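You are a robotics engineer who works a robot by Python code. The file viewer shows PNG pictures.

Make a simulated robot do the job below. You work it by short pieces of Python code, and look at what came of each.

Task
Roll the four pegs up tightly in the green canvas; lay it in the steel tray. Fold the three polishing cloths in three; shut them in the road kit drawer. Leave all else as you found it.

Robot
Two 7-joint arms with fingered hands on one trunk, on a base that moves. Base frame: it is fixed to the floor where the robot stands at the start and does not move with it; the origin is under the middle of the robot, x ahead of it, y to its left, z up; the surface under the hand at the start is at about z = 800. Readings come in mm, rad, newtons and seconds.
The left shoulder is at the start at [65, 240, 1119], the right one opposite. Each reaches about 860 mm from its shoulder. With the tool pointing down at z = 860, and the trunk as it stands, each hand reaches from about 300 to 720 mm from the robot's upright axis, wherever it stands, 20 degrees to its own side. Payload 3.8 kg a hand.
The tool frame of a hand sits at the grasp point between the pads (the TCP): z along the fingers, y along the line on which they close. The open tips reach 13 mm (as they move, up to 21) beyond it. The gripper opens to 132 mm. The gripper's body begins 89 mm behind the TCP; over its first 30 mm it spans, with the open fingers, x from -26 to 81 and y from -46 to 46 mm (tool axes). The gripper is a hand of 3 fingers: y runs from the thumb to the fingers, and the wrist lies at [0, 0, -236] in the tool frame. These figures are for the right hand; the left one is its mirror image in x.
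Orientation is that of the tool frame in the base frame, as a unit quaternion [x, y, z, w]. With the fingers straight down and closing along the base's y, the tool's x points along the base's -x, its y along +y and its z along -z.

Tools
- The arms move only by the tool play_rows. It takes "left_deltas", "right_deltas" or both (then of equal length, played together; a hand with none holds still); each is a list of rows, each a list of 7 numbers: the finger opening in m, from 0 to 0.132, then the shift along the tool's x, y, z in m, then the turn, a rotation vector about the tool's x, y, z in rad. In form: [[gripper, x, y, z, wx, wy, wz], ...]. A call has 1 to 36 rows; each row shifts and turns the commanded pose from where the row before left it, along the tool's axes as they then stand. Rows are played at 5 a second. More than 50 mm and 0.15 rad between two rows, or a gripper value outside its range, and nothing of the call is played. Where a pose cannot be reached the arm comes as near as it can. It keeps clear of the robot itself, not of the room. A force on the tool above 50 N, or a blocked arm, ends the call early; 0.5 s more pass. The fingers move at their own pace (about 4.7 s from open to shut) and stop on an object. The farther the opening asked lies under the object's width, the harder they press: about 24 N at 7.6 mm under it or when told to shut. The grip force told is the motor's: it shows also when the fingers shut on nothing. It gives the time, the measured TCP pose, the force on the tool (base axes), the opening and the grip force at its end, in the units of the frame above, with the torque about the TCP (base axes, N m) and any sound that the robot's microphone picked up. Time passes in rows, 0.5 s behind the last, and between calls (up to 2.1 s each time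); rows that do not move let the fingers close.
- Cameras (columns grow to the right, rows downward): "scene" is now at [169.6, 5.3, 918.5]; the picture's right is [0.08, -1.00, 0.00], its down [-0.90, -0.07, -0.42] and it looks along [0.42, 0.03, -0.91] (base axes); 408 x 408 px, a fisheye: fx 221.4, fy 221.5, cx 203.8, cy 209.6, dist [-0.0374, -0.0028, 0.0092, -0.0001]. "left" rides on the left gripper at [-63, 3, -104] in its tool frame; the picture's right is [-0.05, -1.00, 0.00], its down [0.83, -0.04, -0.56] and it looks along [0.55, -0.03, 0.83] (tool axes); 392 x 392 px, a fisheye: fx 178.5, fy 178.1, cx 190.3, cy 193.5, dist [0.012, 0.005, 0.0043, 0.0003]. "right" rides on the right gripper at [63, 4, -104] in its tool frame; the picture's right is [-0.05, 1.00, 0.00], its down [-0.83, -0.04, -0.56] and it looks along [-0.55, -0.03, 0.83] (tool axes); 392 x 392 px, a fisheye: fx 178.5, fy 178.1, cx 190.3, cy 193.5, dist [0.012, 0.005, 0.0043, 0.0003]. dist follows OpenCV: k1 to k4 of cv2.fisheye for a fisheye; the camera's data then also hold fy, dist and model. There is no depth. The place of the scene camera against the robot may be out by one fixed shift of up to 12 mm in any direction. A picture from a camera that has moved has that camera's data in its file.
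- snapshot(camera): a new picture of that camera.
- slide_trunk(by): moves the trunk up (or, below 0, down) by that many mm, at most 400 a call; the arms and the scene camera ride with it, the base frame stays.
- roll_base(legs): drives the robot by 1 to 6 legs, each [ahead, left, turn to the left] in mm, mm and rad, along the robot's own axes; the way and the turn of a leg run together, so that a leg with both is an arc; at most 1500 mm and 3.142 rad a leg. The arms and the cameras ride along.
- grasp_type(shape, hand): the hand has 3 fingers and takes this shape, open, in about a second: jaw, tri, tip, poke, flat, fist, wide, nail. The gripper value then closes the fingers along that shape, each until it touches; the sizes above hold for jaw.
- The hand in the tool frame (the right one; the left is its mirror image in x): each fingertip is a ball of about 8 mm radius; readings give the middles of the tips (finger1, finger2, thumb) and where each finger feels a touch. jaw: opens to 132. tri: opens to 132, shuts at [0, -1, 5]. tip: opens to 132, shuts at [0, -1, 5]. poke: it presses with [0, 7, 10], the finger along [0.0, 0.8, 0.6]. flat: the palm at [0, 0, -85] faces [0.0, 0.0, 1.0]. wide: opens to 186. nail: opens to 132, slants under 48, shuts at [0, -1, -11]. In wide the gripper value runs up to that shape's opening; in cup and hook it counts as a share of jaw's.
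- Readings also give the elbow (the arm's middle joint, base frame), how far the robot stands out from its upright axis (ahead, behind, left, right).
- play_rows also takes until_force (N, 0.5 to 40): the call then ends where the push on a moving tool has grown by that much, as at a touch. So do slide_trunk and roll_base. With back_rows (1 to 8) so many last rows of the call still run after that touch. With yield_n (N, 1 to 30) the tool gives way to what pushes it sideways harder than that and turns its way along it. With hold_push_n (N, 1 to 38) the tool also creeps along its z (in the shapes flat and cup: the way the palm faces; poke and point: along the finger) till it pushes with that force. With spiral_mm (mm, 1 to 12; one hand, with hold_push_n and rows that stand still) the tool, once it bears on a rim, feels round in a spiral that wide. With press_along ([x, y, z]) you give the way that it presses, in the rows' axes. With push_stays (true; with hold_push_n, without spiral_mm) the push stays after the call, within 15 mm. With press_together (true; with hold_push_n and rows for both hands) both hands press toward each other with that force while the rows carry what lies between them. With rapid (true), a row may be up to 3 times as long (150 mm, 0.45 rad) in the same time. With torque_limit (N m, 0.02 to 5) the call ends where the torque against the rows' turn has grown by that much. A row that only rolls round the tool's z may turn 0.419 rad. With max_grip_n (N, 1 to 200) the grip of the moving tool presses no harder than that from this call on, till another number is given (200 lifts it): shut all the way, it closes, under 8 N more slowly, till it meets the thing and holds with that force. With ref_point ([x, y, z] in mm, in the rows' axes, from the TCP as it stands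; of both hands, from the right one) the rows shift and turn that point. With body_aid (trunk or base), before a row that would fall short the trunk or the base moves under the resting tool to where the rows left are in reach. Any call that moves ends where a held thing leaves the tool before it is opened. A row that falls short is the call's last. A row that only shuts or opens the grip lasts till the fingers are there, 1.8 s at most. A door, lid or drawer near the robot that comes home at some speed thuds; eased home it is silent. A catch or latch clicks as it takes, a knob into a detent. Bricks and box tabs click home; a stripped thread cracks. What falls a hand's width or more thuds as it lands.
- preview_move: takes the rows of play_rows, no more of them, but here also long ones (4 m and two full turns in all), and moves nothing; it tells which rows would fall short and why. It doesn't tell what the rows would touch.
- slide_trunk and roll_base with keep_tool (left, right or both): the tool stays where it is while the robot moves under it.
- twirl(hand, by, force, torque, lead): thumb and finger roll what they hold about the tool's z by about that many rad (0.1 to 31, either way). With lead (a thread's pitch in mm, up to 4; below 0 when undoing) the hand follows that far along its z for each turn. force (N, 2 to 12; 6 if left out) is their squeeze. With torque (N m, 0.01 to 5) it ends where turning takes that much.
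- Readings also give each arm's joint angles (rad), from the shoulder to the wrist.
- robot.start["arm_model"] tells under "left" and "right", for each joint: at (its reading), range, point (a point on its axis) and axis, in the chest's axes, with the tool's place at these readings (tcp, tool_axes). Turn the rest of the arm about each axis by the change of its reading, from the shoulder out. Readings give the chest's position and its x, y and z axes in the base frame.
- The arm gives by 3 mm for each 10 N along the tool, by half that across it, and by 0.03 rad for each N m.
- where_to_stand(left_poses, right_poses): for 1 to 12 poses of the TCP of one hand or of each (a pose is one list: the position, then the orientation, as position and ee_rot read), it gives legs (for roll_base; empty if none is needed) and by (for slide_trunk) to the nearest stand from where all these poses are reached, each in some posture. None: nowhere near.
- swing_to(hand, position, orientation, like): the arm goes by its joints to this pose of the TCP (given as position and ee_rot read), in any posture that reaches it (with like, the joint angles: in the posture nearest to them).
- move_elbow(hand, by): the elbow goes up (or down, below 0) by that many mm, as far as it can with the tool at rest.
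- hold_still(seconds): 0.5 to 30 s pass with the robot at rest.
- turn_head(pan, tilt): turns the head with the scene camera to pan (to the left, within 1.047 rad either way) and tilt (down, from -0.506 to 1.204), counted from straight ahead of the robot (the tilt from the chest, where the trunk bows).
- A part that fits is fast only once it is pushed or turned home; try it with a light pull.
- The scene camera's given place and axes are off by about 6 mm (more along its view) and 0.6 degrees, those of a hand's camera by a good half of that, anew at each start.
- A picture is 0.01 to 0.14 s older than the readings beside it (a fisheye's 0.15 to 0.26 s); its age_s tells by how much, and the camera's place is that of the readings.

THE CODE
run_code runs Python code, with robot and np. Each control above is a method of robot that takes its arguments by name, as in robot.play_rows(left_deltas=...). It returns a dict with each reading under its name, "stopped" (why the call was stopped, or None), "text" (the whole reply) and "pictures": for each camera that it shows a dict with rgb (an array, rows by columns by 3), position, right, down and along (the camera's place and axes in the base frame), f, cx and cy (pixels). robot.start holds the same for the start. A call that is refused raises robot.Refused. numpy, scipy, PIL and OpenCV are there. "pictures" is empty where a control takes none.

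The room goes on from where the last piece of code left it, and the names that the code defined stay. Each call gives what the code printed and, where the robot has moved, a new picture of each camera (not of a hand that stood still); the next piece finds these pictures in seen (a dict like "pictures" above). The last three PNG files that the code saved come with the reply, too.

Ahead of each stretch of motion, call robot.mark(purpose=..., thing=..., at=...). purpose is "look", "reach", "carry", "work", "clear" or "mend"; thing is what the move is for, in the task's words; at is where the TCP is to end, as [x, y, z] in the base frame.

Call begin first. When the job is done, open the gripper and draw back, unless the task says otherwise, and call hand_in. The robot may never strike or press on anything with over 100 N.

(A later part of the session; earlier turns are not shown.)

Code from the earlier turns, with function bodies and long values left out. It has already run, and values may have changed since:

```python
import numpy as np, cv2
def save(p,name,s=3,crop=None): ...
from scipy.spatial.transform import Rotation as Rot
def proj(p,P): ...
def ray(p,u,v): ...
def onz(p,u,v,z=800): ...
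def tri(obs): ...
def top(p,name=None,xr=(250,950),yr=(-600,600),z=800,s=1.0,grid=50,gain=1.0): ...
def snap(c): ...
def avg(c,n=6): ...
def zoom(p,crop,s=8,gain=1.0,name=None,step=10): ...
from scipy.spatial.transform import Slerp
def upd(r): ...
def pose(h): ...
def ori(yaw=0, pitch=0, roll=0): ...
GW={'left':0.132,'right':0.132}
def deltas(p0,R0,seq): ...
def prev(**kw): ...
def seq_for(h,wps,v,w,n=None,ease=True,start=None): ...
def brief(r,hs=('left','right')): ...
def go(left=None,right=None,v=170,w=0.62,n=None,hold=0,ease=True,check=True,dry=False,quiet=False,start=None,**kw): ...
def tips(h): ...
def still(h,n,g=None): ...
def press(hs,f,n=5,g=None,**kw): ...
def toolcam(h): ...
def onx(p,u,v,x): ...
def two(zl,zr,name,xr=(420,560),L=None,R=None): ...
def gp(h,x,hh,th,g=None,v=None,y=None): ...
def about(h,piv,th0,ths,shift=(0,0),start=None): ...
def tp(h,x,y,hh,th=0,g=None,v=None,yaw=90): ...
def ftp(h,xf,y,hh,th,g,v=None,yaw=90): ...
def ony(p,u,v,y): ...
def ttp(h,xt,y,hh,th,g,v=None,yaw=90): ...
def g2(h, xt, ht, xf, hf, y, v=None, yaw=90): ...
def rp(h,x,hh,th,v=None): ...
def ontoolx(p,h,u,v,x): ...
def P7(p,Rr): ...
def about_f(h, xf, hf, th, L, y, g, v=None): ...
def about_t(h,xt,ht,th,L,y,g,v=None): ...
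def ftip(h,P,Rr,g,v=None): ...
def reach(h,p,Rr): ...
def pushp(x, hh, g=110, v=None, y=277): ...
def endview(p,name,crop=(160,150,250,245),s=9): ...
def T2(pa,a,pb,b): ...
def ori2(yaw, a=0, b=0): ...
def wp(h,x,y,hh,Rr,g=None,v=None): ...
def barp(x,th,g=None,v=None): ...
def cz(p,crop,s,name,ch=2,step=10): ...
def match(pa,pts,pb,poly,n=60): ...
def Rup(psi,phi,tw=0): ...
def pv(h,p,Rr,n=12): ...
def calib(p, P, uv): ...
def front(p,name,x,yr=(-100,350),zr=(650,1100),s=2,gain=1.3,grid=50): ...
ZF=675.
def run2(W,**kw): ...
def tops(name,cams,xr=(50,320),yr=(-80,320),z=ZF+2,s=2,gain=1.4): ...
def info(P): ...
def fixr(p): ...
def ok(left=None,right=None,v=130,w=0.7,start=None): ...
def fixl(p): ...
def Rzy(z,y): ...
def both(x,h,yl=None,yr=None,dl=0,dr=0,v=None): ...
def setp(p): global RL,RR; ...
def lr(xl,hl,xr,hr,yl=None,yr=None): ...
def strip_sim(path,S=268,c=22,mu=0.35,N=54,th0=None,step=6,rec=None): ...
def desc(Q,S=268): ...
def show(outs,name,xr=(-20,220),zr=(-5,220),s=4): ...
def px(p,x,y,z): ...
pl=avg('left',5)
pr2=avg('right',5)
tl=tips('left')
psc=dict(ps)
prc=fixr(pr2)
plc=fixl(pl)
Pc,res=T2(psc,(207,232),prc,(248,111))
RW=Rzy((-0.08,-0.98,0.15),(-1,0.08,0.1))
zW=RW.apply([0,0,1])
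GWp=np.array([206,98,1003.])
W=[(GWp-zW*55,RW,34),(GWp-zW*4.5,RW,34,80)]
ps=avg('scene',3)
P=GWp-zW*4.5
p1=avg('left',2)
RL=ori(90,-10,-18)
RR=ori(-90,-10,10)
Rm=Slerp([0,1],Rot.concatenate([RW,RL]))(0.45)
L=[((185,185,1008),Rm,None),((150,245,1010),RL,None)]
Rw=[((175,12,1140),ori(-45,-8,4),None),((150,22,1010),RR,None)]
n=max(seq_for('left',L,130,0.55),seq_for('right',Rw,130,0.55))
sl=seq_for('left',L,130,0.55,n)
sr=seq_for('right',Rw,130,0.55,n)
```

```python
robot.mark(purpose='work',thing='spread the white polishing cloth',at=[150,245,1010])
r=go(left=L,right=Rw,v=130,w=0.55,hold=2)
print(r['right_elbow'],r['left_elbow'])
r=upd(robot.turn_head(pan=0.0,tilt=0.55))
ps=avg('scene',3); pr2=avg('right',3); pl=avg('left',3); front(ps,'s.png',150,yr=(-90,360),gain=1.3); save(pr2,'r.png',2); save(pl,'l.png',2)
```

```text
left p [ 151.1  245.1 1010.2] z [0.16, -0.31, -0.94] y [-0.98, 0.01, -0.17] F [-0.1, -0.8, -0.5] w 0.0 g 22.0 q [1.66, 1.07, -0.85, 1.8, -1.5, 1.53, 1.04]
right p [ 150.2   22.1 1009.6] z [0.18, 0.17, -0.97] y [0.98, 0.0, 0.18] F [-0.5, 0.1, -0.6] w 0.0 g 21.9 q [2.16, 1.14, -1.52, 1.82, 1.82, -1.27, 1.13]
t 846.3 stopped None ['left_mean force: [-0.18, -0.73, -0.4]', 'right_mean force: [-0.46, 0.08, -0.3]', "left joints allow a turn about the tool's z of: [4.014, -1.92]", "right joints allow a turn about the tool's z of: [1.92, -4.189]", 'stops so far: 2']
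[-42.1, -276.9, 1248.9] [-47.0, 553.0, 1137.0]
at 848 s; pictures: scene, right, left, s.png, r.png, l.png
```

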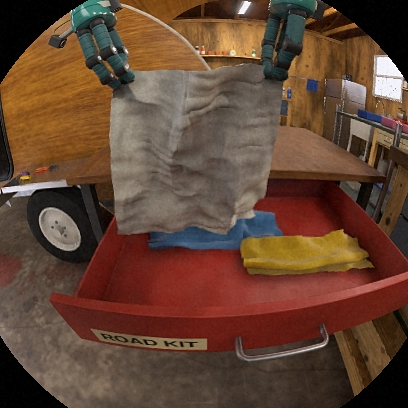

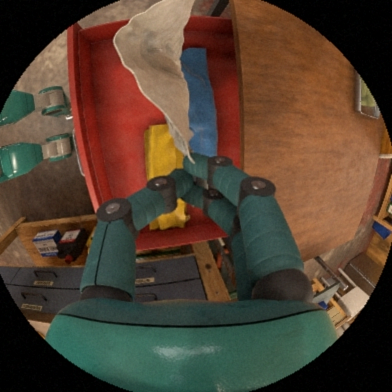

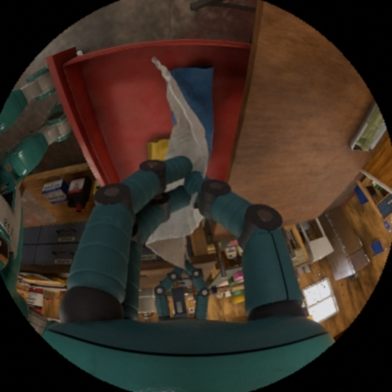

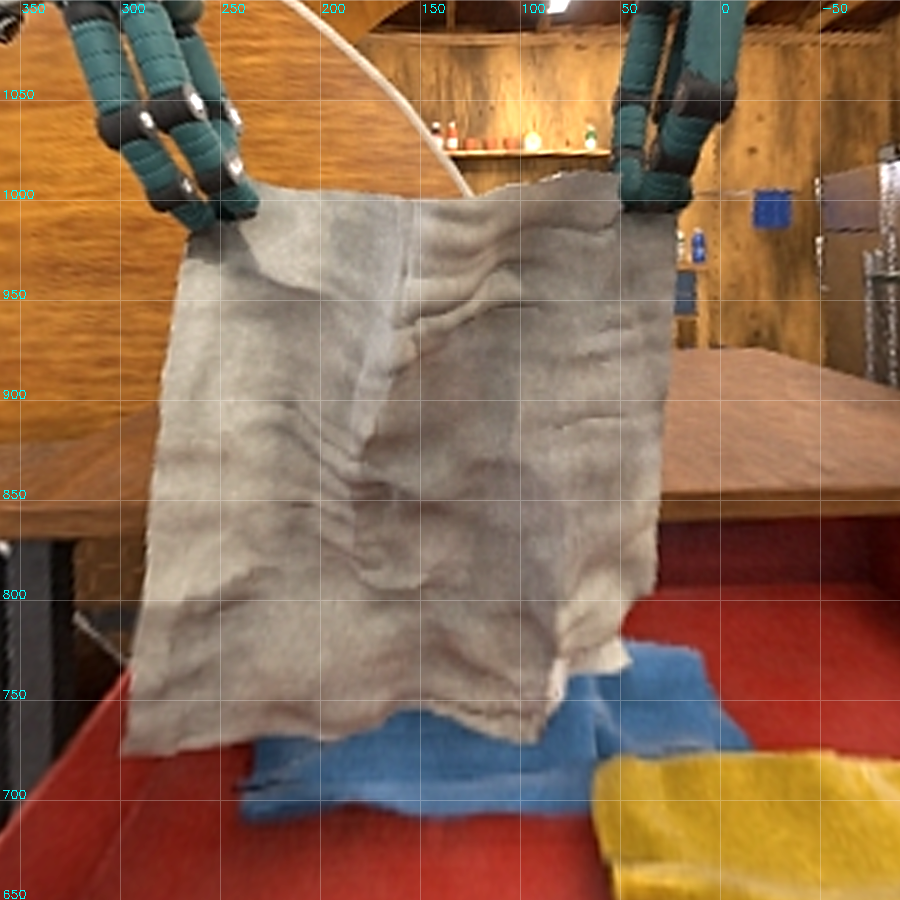

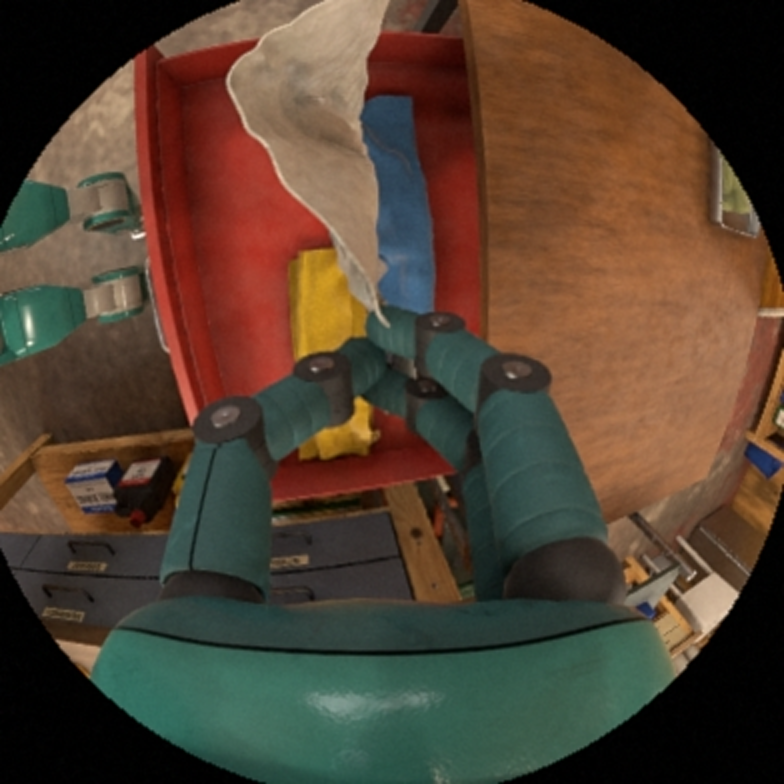

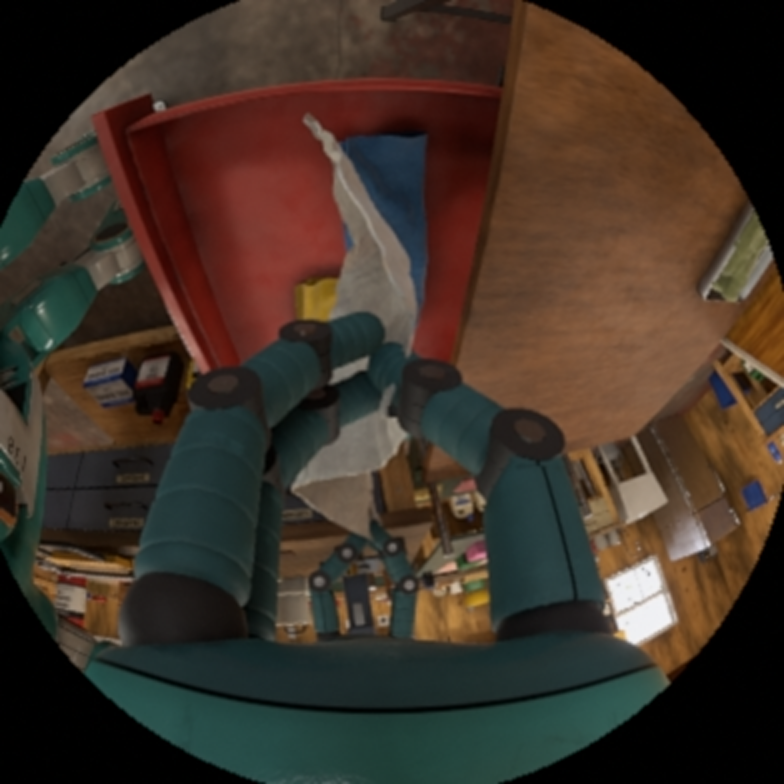

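```python
print('bulge',T2(fixl(pl),(147,245),fixr(pr2),(114,40)))
r=go(left=[((135,255,1000),RL,None)],right=[((135,9,1000),RR,None)],v=50,hold=3)
ps=avg('scene',4); pr2=avg('right',3); pl=avg('left',3); front(ps,'s.png',135,yr=(-90,360),gain=1.3); save(pr2,'r.png',2); save(pl,'l.png',2)
```

```text
bulge (array([ 104.5,  126.7, 1001. ]), 4.6)
left p [ 134.4  255.2 1000.1] z [0.17, -0.31, -0.94] y [-0.98, -0.0, -0.17] F [-0.2, -0.9, -0.4] w 0.0 g 21.7 q [1.61, 1.13, -0.83, 1.88, -1.5, 1.51, 1.08]
right p [135.2   8.6 999.5] z [0.17, 0.18, -0.97] y [0.99, -0.01, 0.17] F [-0.6, -0.1, -0.5] w 0.0 g 22.0 q [2.14, 1.2, -1.52, 1.9, 1.81, -1.25, 1.16]
t 849.4 stopped None ['left_mean force: [-0.15, -0.73, -0.41]', 'right_mean force: [-0.33, -0.03, -0.27]', "left joints allow a turn about the tool's z of: [4.014, -1.92]", "right joints allow a turn about the tool's z of: [1.92, -4.189]", 'stops so far: 2']
at 850 s; pictures: scene, right, left, s.png, r.png, l.png
```

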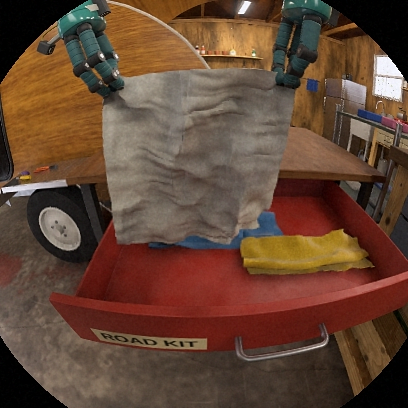

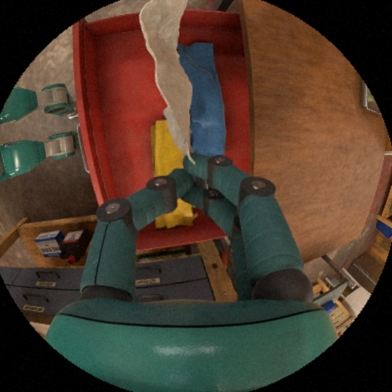

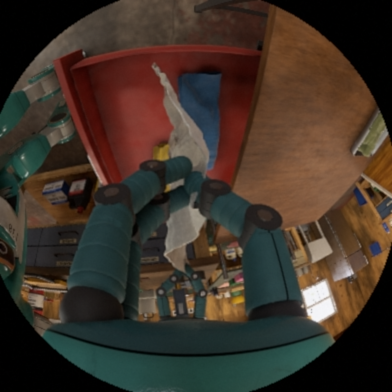

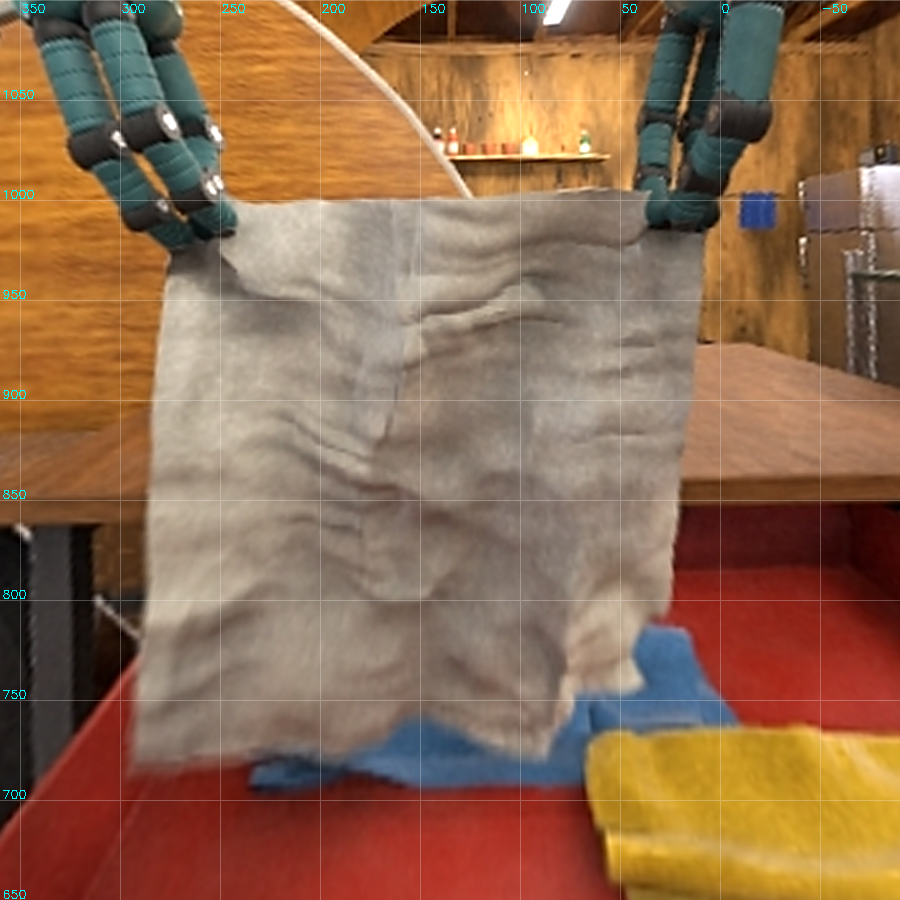

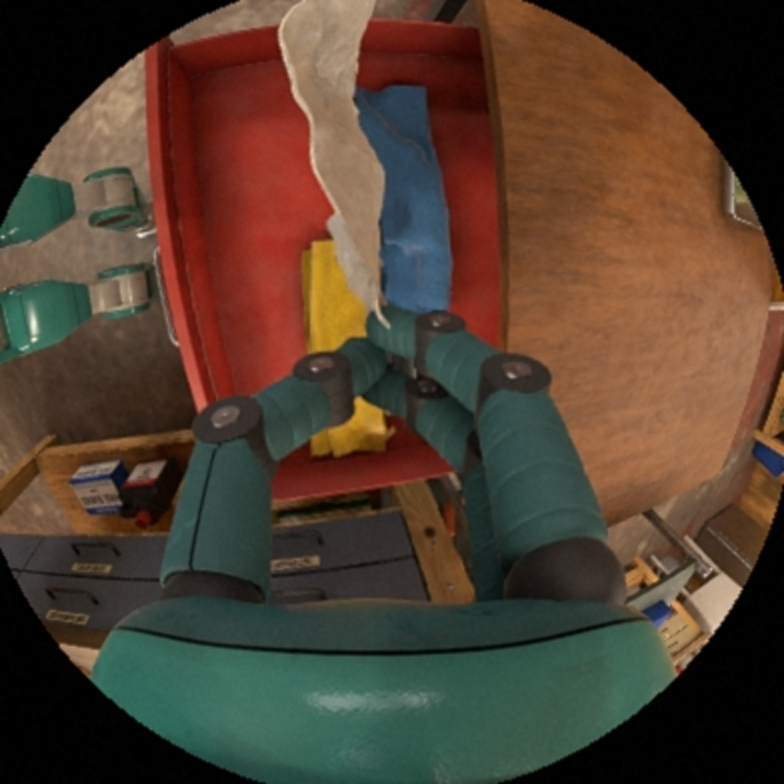

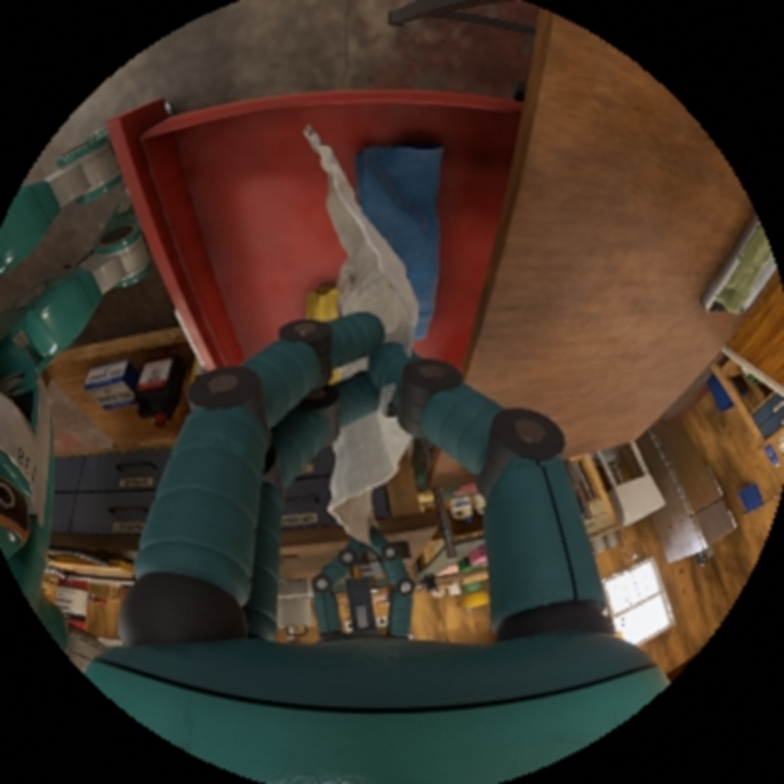

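```python
ps=avg('scene',5); pr2=avg('right',5); pl=avg('left',5)
psc=dict(ps); psc['position']=ps['position']+np.array([0,-6,1.]); prc=fixr(pr2); plc=fixl(pl)
print('left corner',T2(psc,(117,244),plc,(154,63)))
zoom(ps,(200,170,300,260),8,1.4,'a.png',5); zoom(pr2,(135,20,225,170),6,1.2,'b.png'); zoom(pl,(140,50,225,180),7,1.6,'c.png')
for uv in [(258,226),(266,211),(229,245),(240,230),(198,236),(170,245)]:
    print(uv,[(x,np.round(onx(psc,*uv,x)[1:]).tolist(),np.round(proj(prc,onx(psc,*uv,x))[0]).tolist()) for x in (100,135,170)])
```

```text
left corner (array([112.4, 283.6, 727.9]), 6.8)
(258, 226) [(100, [44.0, 783.0], [149.0, 127.0]), (135, [34.0, 758.0], [169.0, 130.0]), (170, [24.0, 733.0], [185.0, 133.0])]
(266, 211) [(100, [36.0, 810.0], [149.0, 133.0]), (135, [25.0, 788.0], [170.0, 136.0]), (170, [13.0, 767.0], [188.0, 139.0])]
(229, 245) [(100, [86.0, 746.0], [149.0, 107.0]), (135, [81.0, 716.0], [166.0, 108.0]), (170, [77.0, 686.0], [181.0, 110.0])]
(240, 230) [(100, [71.0, 776.0], [148.0, 113.0]), (135, [65.0, 750.0], [167.0, 115.0]), (170, [58.0, 724.0], [183.0, 117.0])]
(198, 236) [(100, [134.0, 764.0], [146.0, 81.0]), (135, [136.0, 736.0], [165.0, 82.0]), (170, [138.0, 709.0], [180.0, 83.0])]
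(170, 245) [(100, [179.0, 744.0], [146.0, 63.0]), (135, [187.0, 714.0], [163.0, 63.0]), (170, [195.0, 684.0], [178.0, 63.0])]
at 850 s; pictures: a.png, b.png, c.png
```

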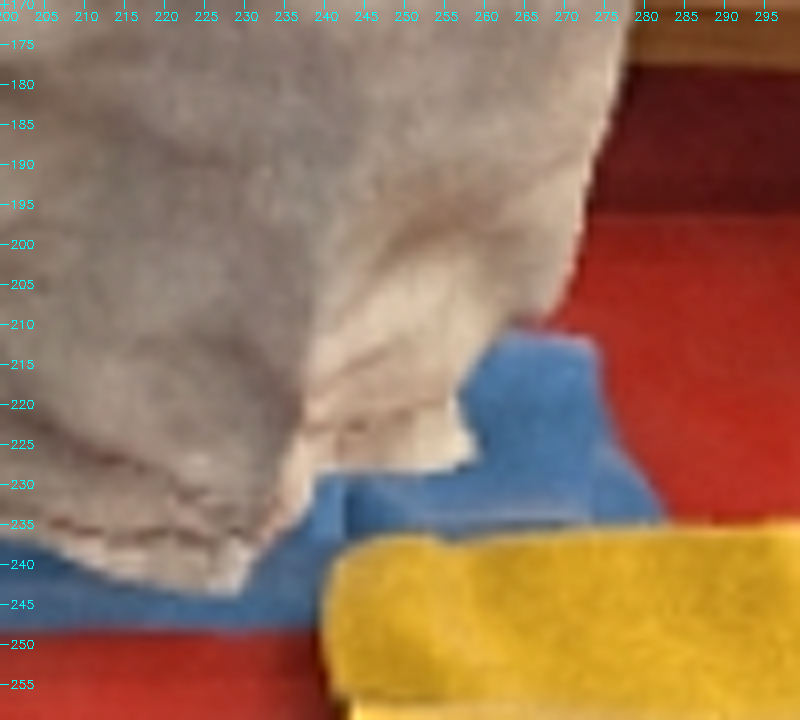

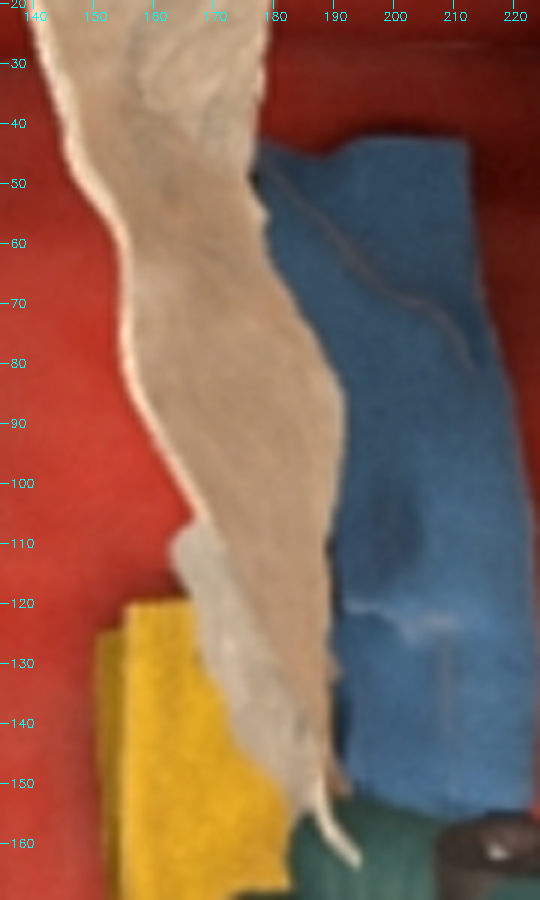

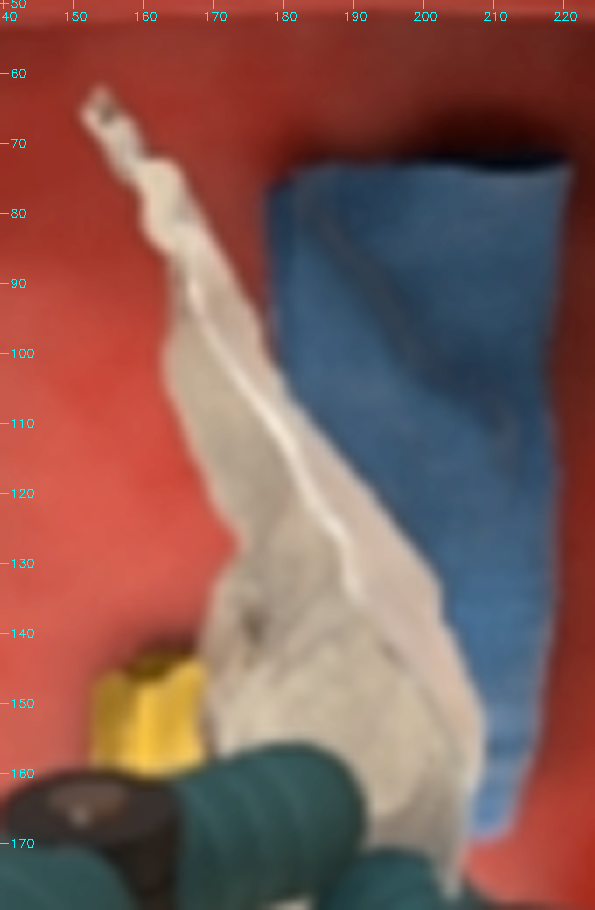

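```python
def setp(p,rl=-12,rr=10):
    global RL,RR
    RL=ori(90,p,rl); RR=ori(-90,p,rr)
YL,YR=254,5
setp(-10); W=[lr(135,278,135,280),lr(97,258,97,260),lr(60,222,60,223),lr(25,183,25,183)]
W2=[lr(76,172,76,172),lr(132,116,132,116),lr(144,82,144,82)]
setp(-20); W2+=[lr(110,50,110,50),lr(68,32,68,32)]
print(ok(left=[w[0] for w in W+W2],right=[w[1] for w in W+W2]))
robot.mark(purpose='work',thing='fold the white polishing cloth in three',at=[25,5,858])
r=run2(W,v=80,hold=2); print(r['right_elbow'],r['left_elbow'])
ps=avg('scene',3); pr2=avg('right',3); pl=avg('left',3); save(pl,'l.png',2); save(pr2,'r.png',2)
tops('a.png',[fixl(pl),fixr(pr2)],xr=(-30,220),yr=(-60,320),z=ZF+4,s=2,gain=1.3)
```

```text
OK
left p [ 25.  253.9 860.8] z [0.17, -0.21, -0.96] y [-0.98, 0.0, -0.17] F [-0.2, -0.7, -0.2] w 0.0 g 21.8 q [1.34, 1.15, -0.98, 2.32, -1.86, 1.4, 1.41]
right p [ 24.6   5.  858.7] z [0.17, 0.17, -0.97] y [0.99, 0.01, 0.17] F [-0.1, -0.2, -0.4] w 0.0 g 22.2 q [1.92, 1.22, -1.67, 2.35, 1.33, -1.04, 1.61]
t 853.6 stopped None ['left_mean force: [-0.11, -0.56, -0.22]', 'right_mean force: [-0.31, -0.15, -0.17]', "left joints allow a turn about the tool's z of: [4.538, -1.745]", "right joints allow a turn about the tool's z of: [1.396, -4.712]", 'stops so far: 2']
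[-50.1, -313.9, 1192.9] [-89.0, 593.1, 1074.0]
at 854 s; pictures: scene, right, left, l.png, r.png, a.png
```

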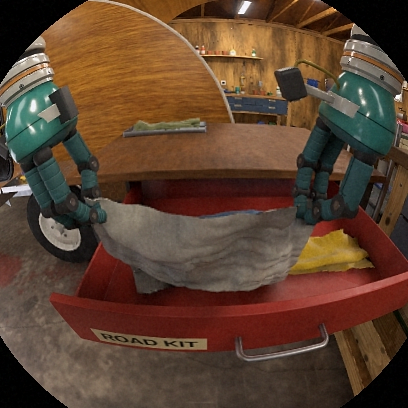

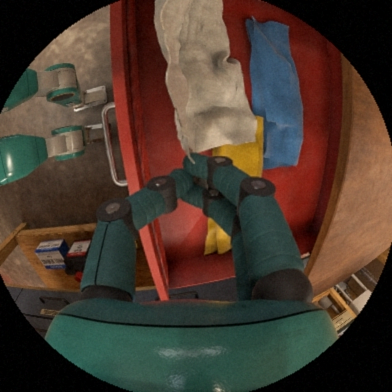

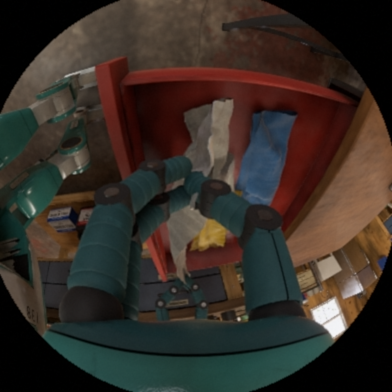

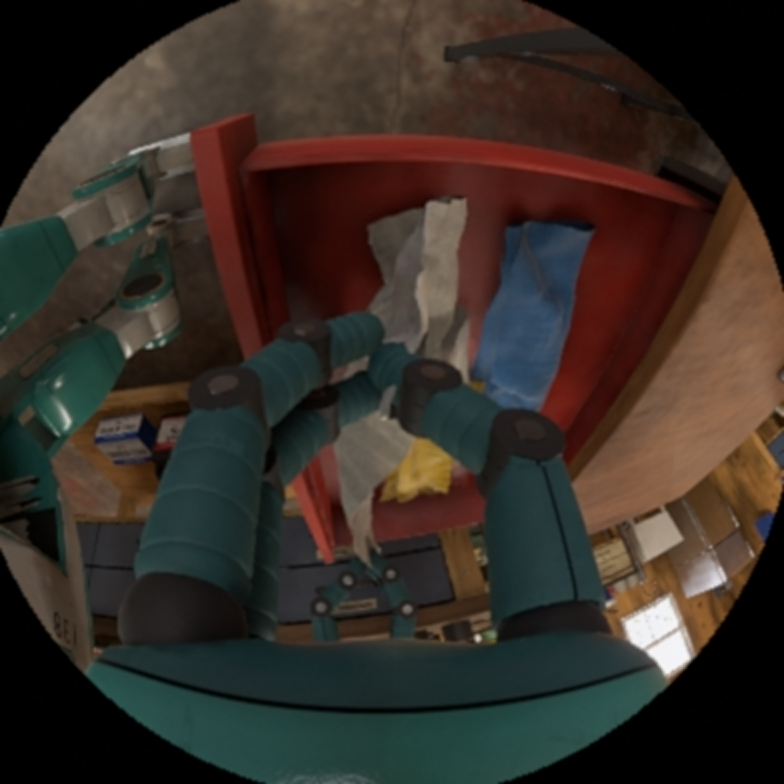

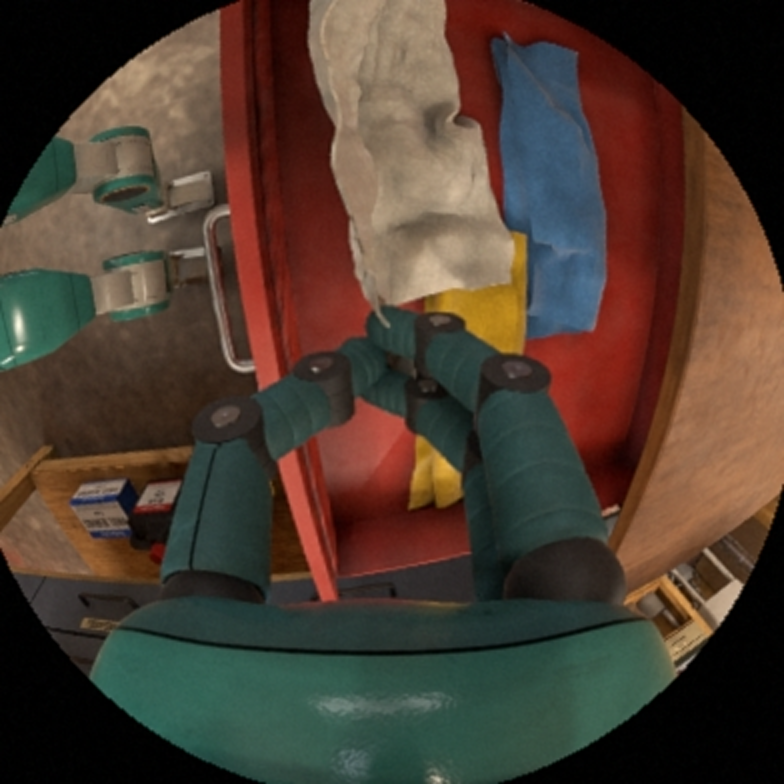

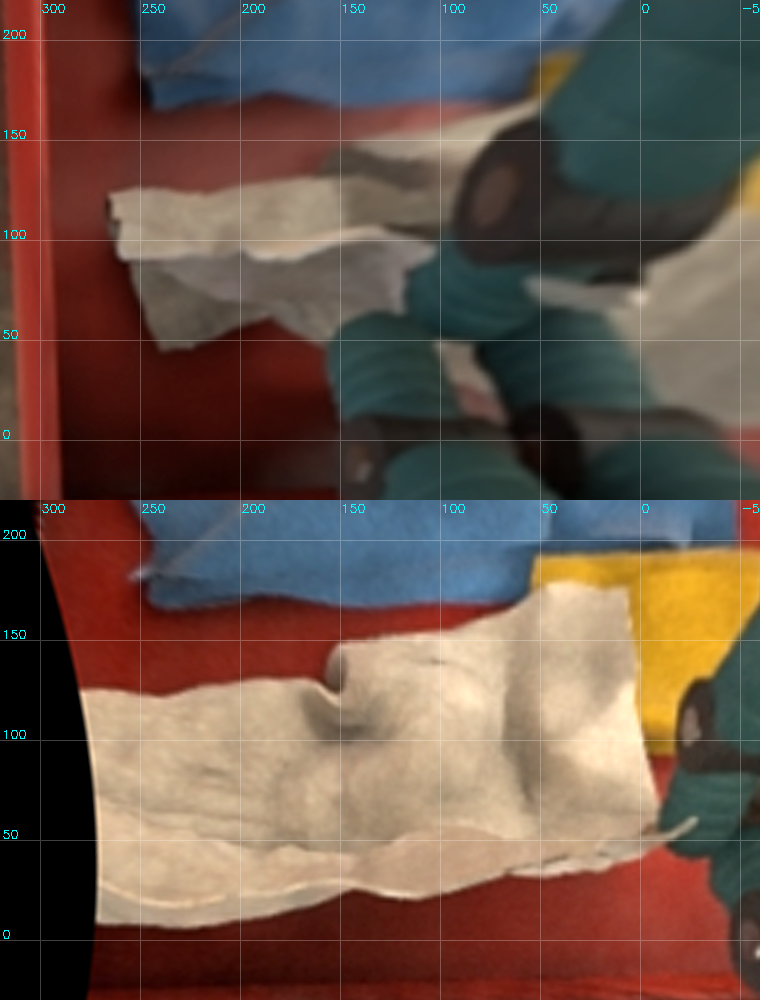

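```python
setp(0); W=[lr(30,300,30,300)]
setp(12); W+=[lr(0,372,0,372)]
setp(28); W+=[lr(-85,368,-92,368),lr(-88,325,-95,325)]
setp(18); W2=[lr(-20,292,-20,292),lr(22,215,22,215)]
setp(5); W2+=[lr(65,182,65,182),lr(140,183,140,183)]
setp(10); W3=[lr(90,172,90,172),lr(33,118,33,118)]
setp(25); W3+=[lr(20,84,20,84),lr(24,62,24,62),lr(100,32,100,32)]
A_=W+W2+W3
print(ok(left=[w[0] for w in A_],right=[w[1] for w in A_]))
```

```text
OK
at 854 s; pictures: scene
```

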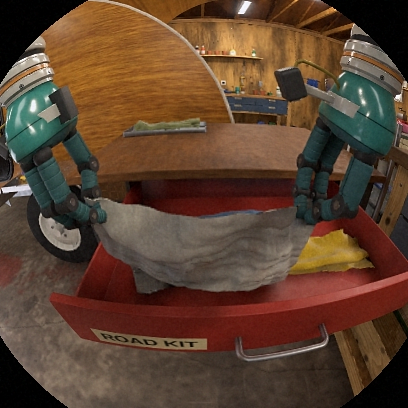

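```python
robot.mark(purpose='mend',thing='hem of the white polishing cloth',at=[-95,5,1000])
r=run2(W,v=130,hold=2); print(r['right_elbow'],r['left_elbow'])
pr2=avg('right',3); pl=avg('left',3); save(pl,'l.png',2); save(pr2,'r.png',2)
```

```text
left p [ -87.6  253.5 1002.9] z [-0.46, -0.21, -0.86] y [-0.88, -0.0, 0.47] F [0.0, 1.7, -0.3] w 0.0 g 21.6 q [1.58, 1.16, -0.83, 2.17, -0.9, 1.67, 1.5]
right p [-95.6   5.1 999.4] z [-0.46, 0.17, -0.87] y [0.89, -0.0, -0.46] F [-0.2, -0.4, 0.0] w 0.0 g 21.9 q [2.12, 1.3, -1.51, 2.24, 2.38, -1.35, 1.32]
t 857.6 stopped None ['left_mean force: [0.03, 1.73, -0.55]', 'right_mean force: [0.11, -0.28, -0.38]', "left joints allow a turn about the tool's z of: [4.712, -1.745]", "right joints allow a turn about the tool's z of: [2.269, -4.712]", 'stops so far: 2']
[-72.9, -319.0, 1245.0] [-69.0, 579.1, 1131.0]
at 859 s; pictures: scene, right, left, l.png, r.png
```

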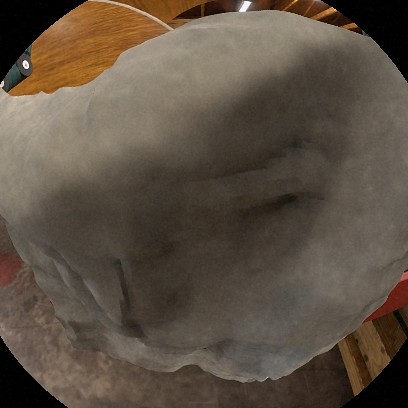

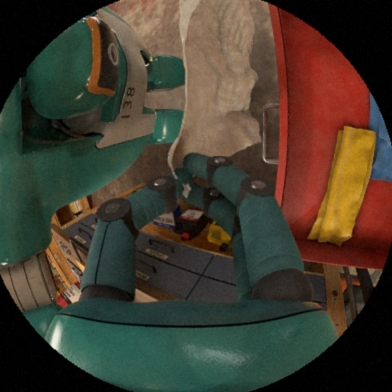

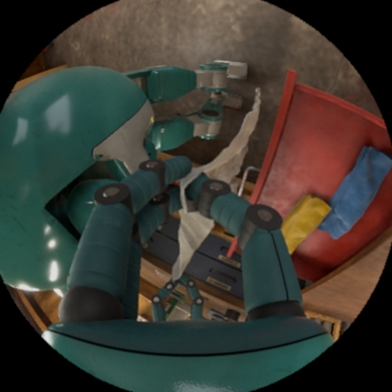

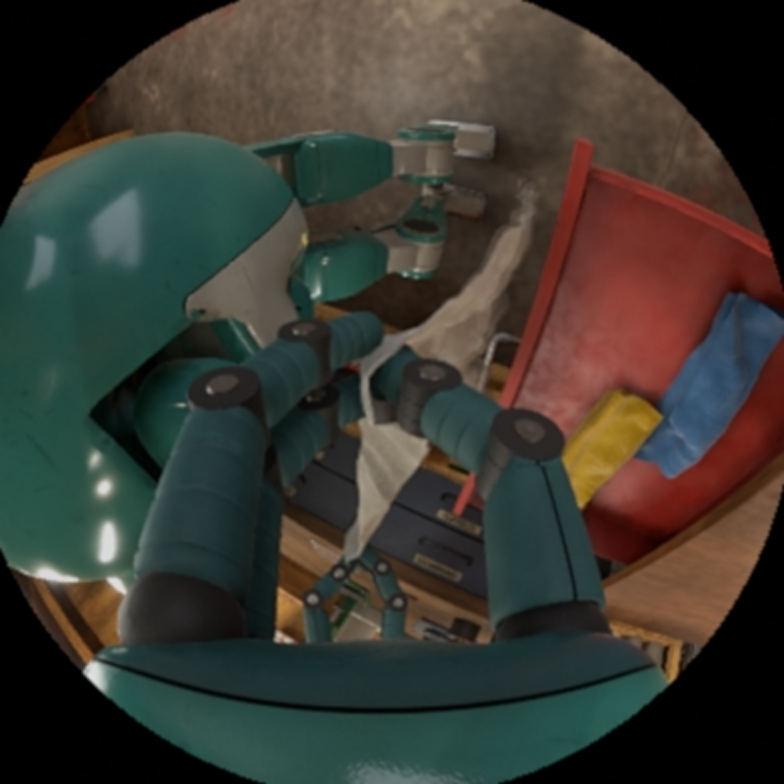

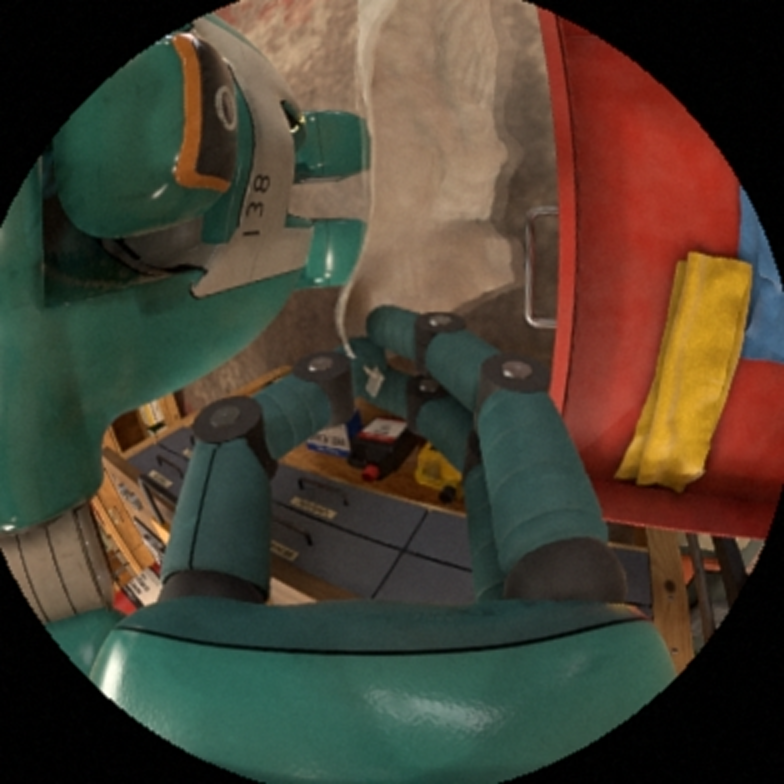

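```python
robot.mark(purpose='work',thing='fold the white polishing cloth in three',at=[65,5,857])
setp(18); Wa=[lr(-25,305,-25,305),lr(22,225,22,225)]
setp(5); Wa+=[lr(70,184,70,184)]
r=run2(Wa,v=90,hold=2); print(r['right_elbow'],r['left_elbow'])
ps=avg('scene',3); pr2=avg('right',3); pl=avg('left',3); save(pl,'l.png',2); save(pr2,'r.png',2); save(ps,'s.png',2)
```

```text
left p [ 69.3 253.8 861.8] z [-0.09, -0.2, -0.98] y [-1.0, 0.0, 0.09] F [-0.3, 0.3, 0.0] w 0.0 g 21.5 q [1.43, 1.03, -0.99, 1.92, -1.56, 1.5, 1.15]
right p [ 70.1   5.6 858.5] z [-0.09, 0.18, -0.98] y [1.0, -0.0, -0.09] F [-0.5, 0.0, 0.2] w 0.0 g 21.8 q [1.92, 1.13, -1.66, 1.95, 1.8, -1.09, 1.18]
t 862.8 stopped None ['left_mean force: [-0.13, 0.17, -0.07]', 'right_mean force: [-0.3, -0.23, -0.27]', "left joints allow a turn about the tool's z of: [4.014, -1.745]", "right joints allow a turn about the tool's z of: [2.269, -4.189]", 'stops so far: 2']
[-32.0, -291.0, 1189.0] [-60.0, 561.1, 1073.1]
at 865 s; pictures: scene, right, left, l.png, r.png, s.png
```

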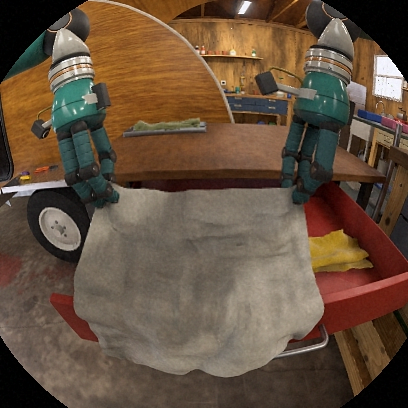

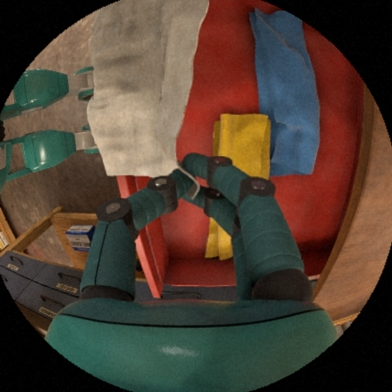

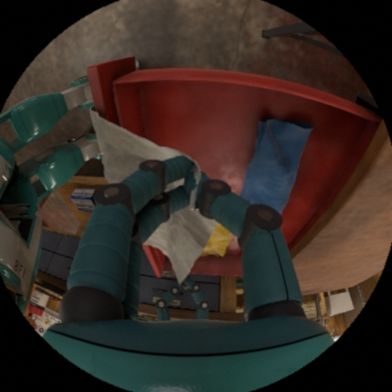

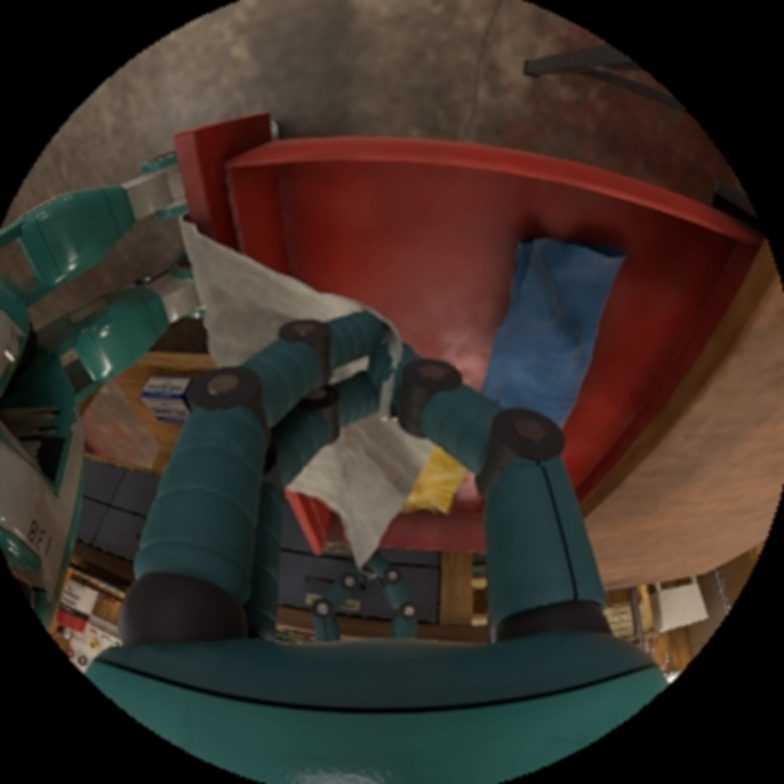

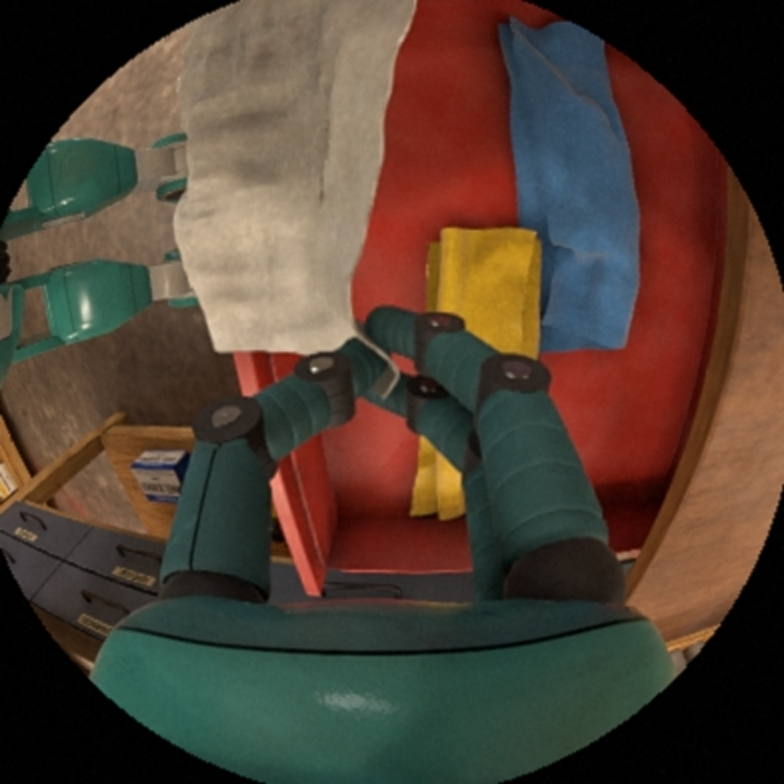

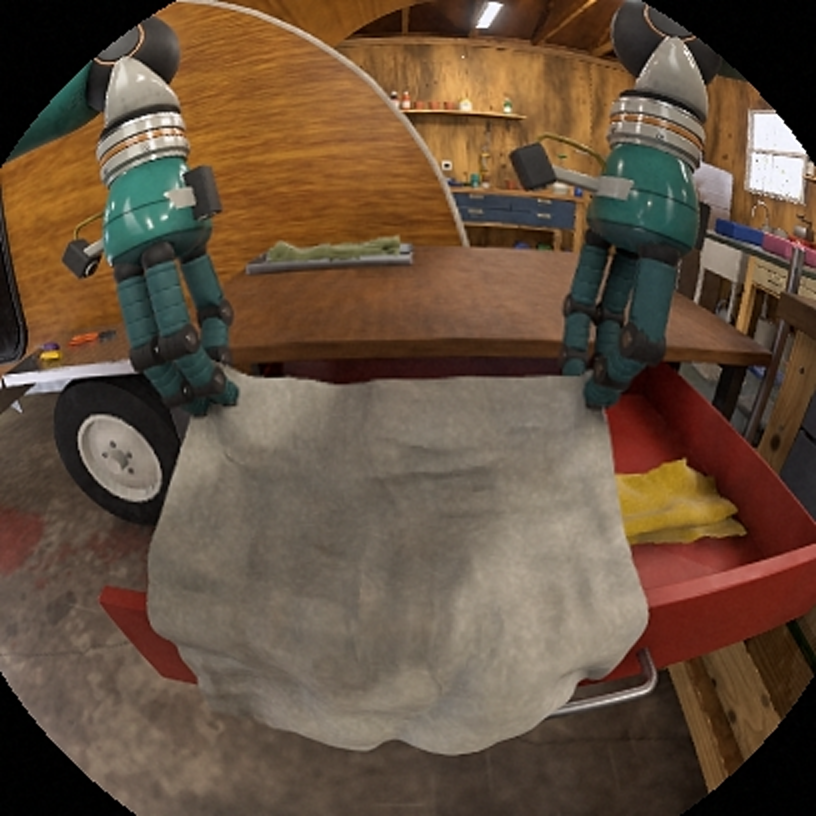

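```python
setp(0)
r=run2([lr(155,222,155,222)],v=90,hold=2)
ps=avg('scene',3); pr2=avg('right',3); pl=avg('left',3); save(pl,'l.png',2); save(pr2,'r.png',2); save(ps,'s.png',2)
```

```text
left p [155.2 254.6 900.4] z [-0.0, -0.21, -0.98] y [-1.0, 0.0, 0.0] F [-0.3, 0.0, -0.4] w 0.0 g 21.8 q [1.56, 0.96, -0.97, 1.64, -1.56, 1.54, 0.98]
right p [154.8   4.9 897. ] z [-0.0, 0.17, -0.99] y [1.0, 0.0, 0.0] F [-0.6, -0.4, -0.2] w 0.0 g 21.7 q [1.98, 1.06, -1.62, 1.68, 1.87, -1.17, 0.99]
t 867.0 stopped None ['left_mean force: [-0.21, 0.02, -0.37]', 'right_mean force: [-0.4, -0.08, -0.2]', "left joints allow a turn about the tool's z of: [3.84, -1.92]", "right joints allow a turn about the tool's z of: [2.094, -4.014]", 'stops so far: 2']
at 868 s; pictures: scene, right, left, l.png, r.png, s.png
```

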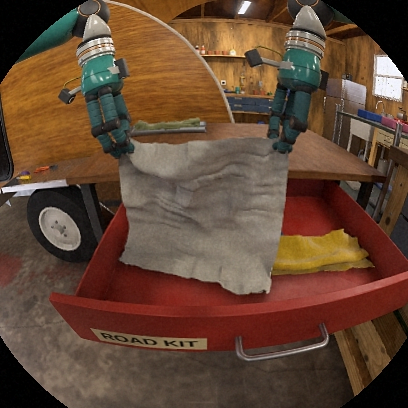

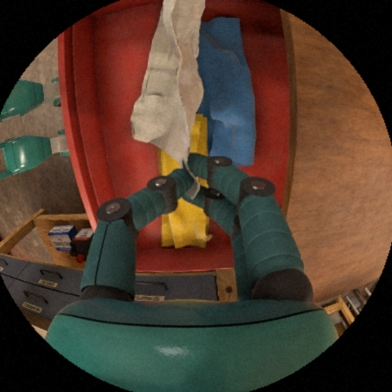

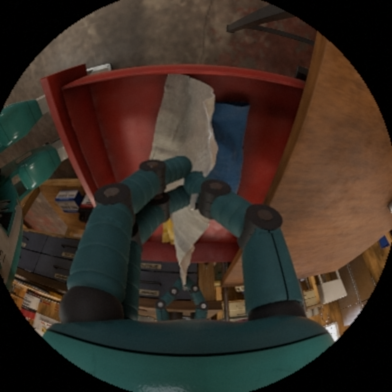

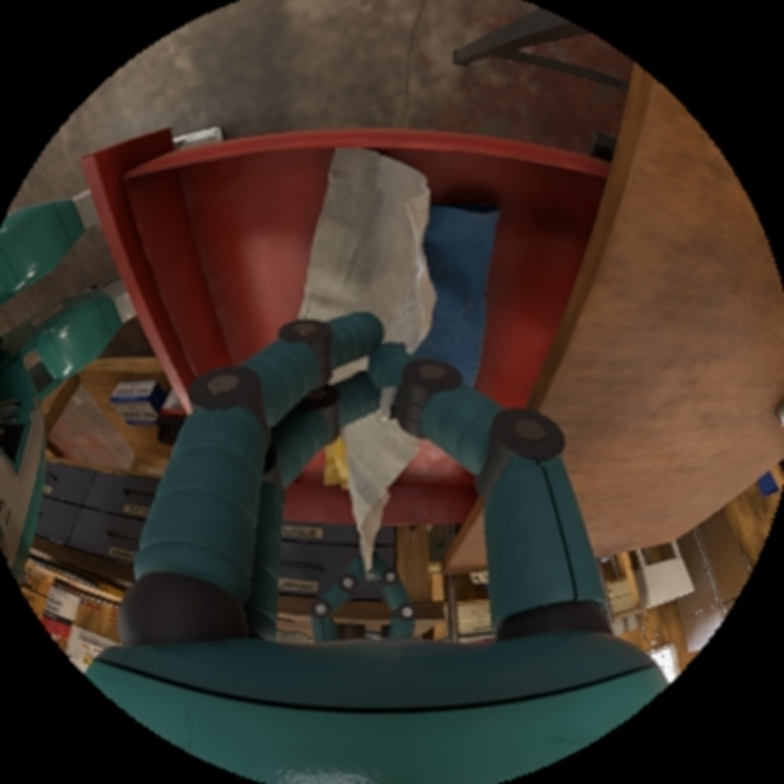

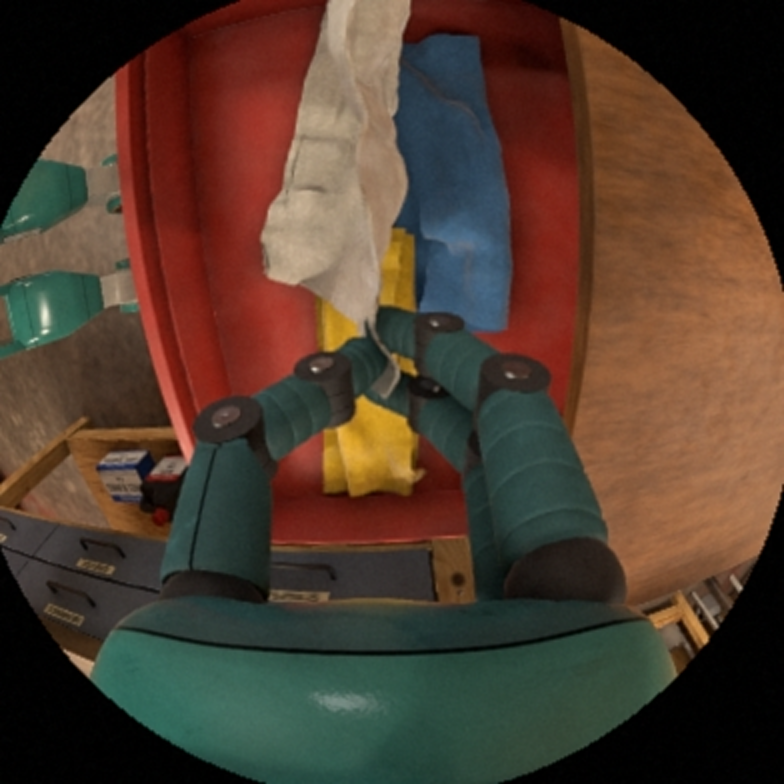

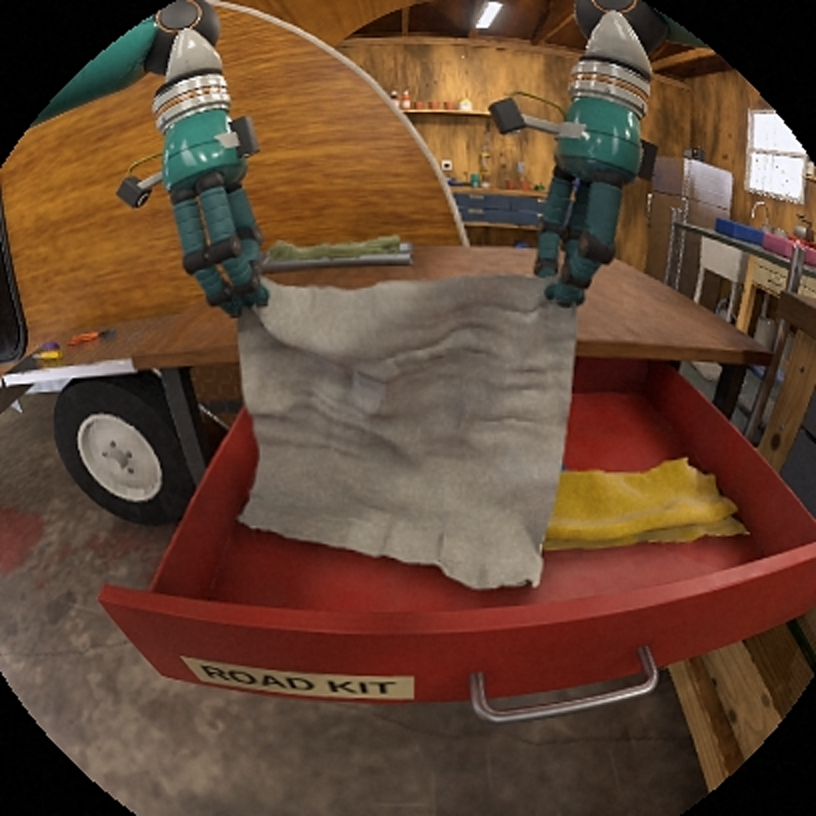

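```python
ps=avg('scene',4); pr2=avg('right',4); pl=avg('left',4)
psc=dict(ps); psc['position']=ps['position']+np.array([0,-6,1.]); prc=fixr(pr2); plc=fixl(pl)
tops('a.png',[plc,prc,psc],xr=(20,210),yr=(-60,320),z=ZF+4,s=2,gain=1.3)
print(T2(psc,(119,260),plc,(167,74)),T2(psc,(269,293),prc,(133,137)))
```

```text
(array([115.2, 293.3, 683.8]), 9.2) (array([ 47.7,  20.6, 685.1]), 5.2)
at 868 s; pictures: a.png
```

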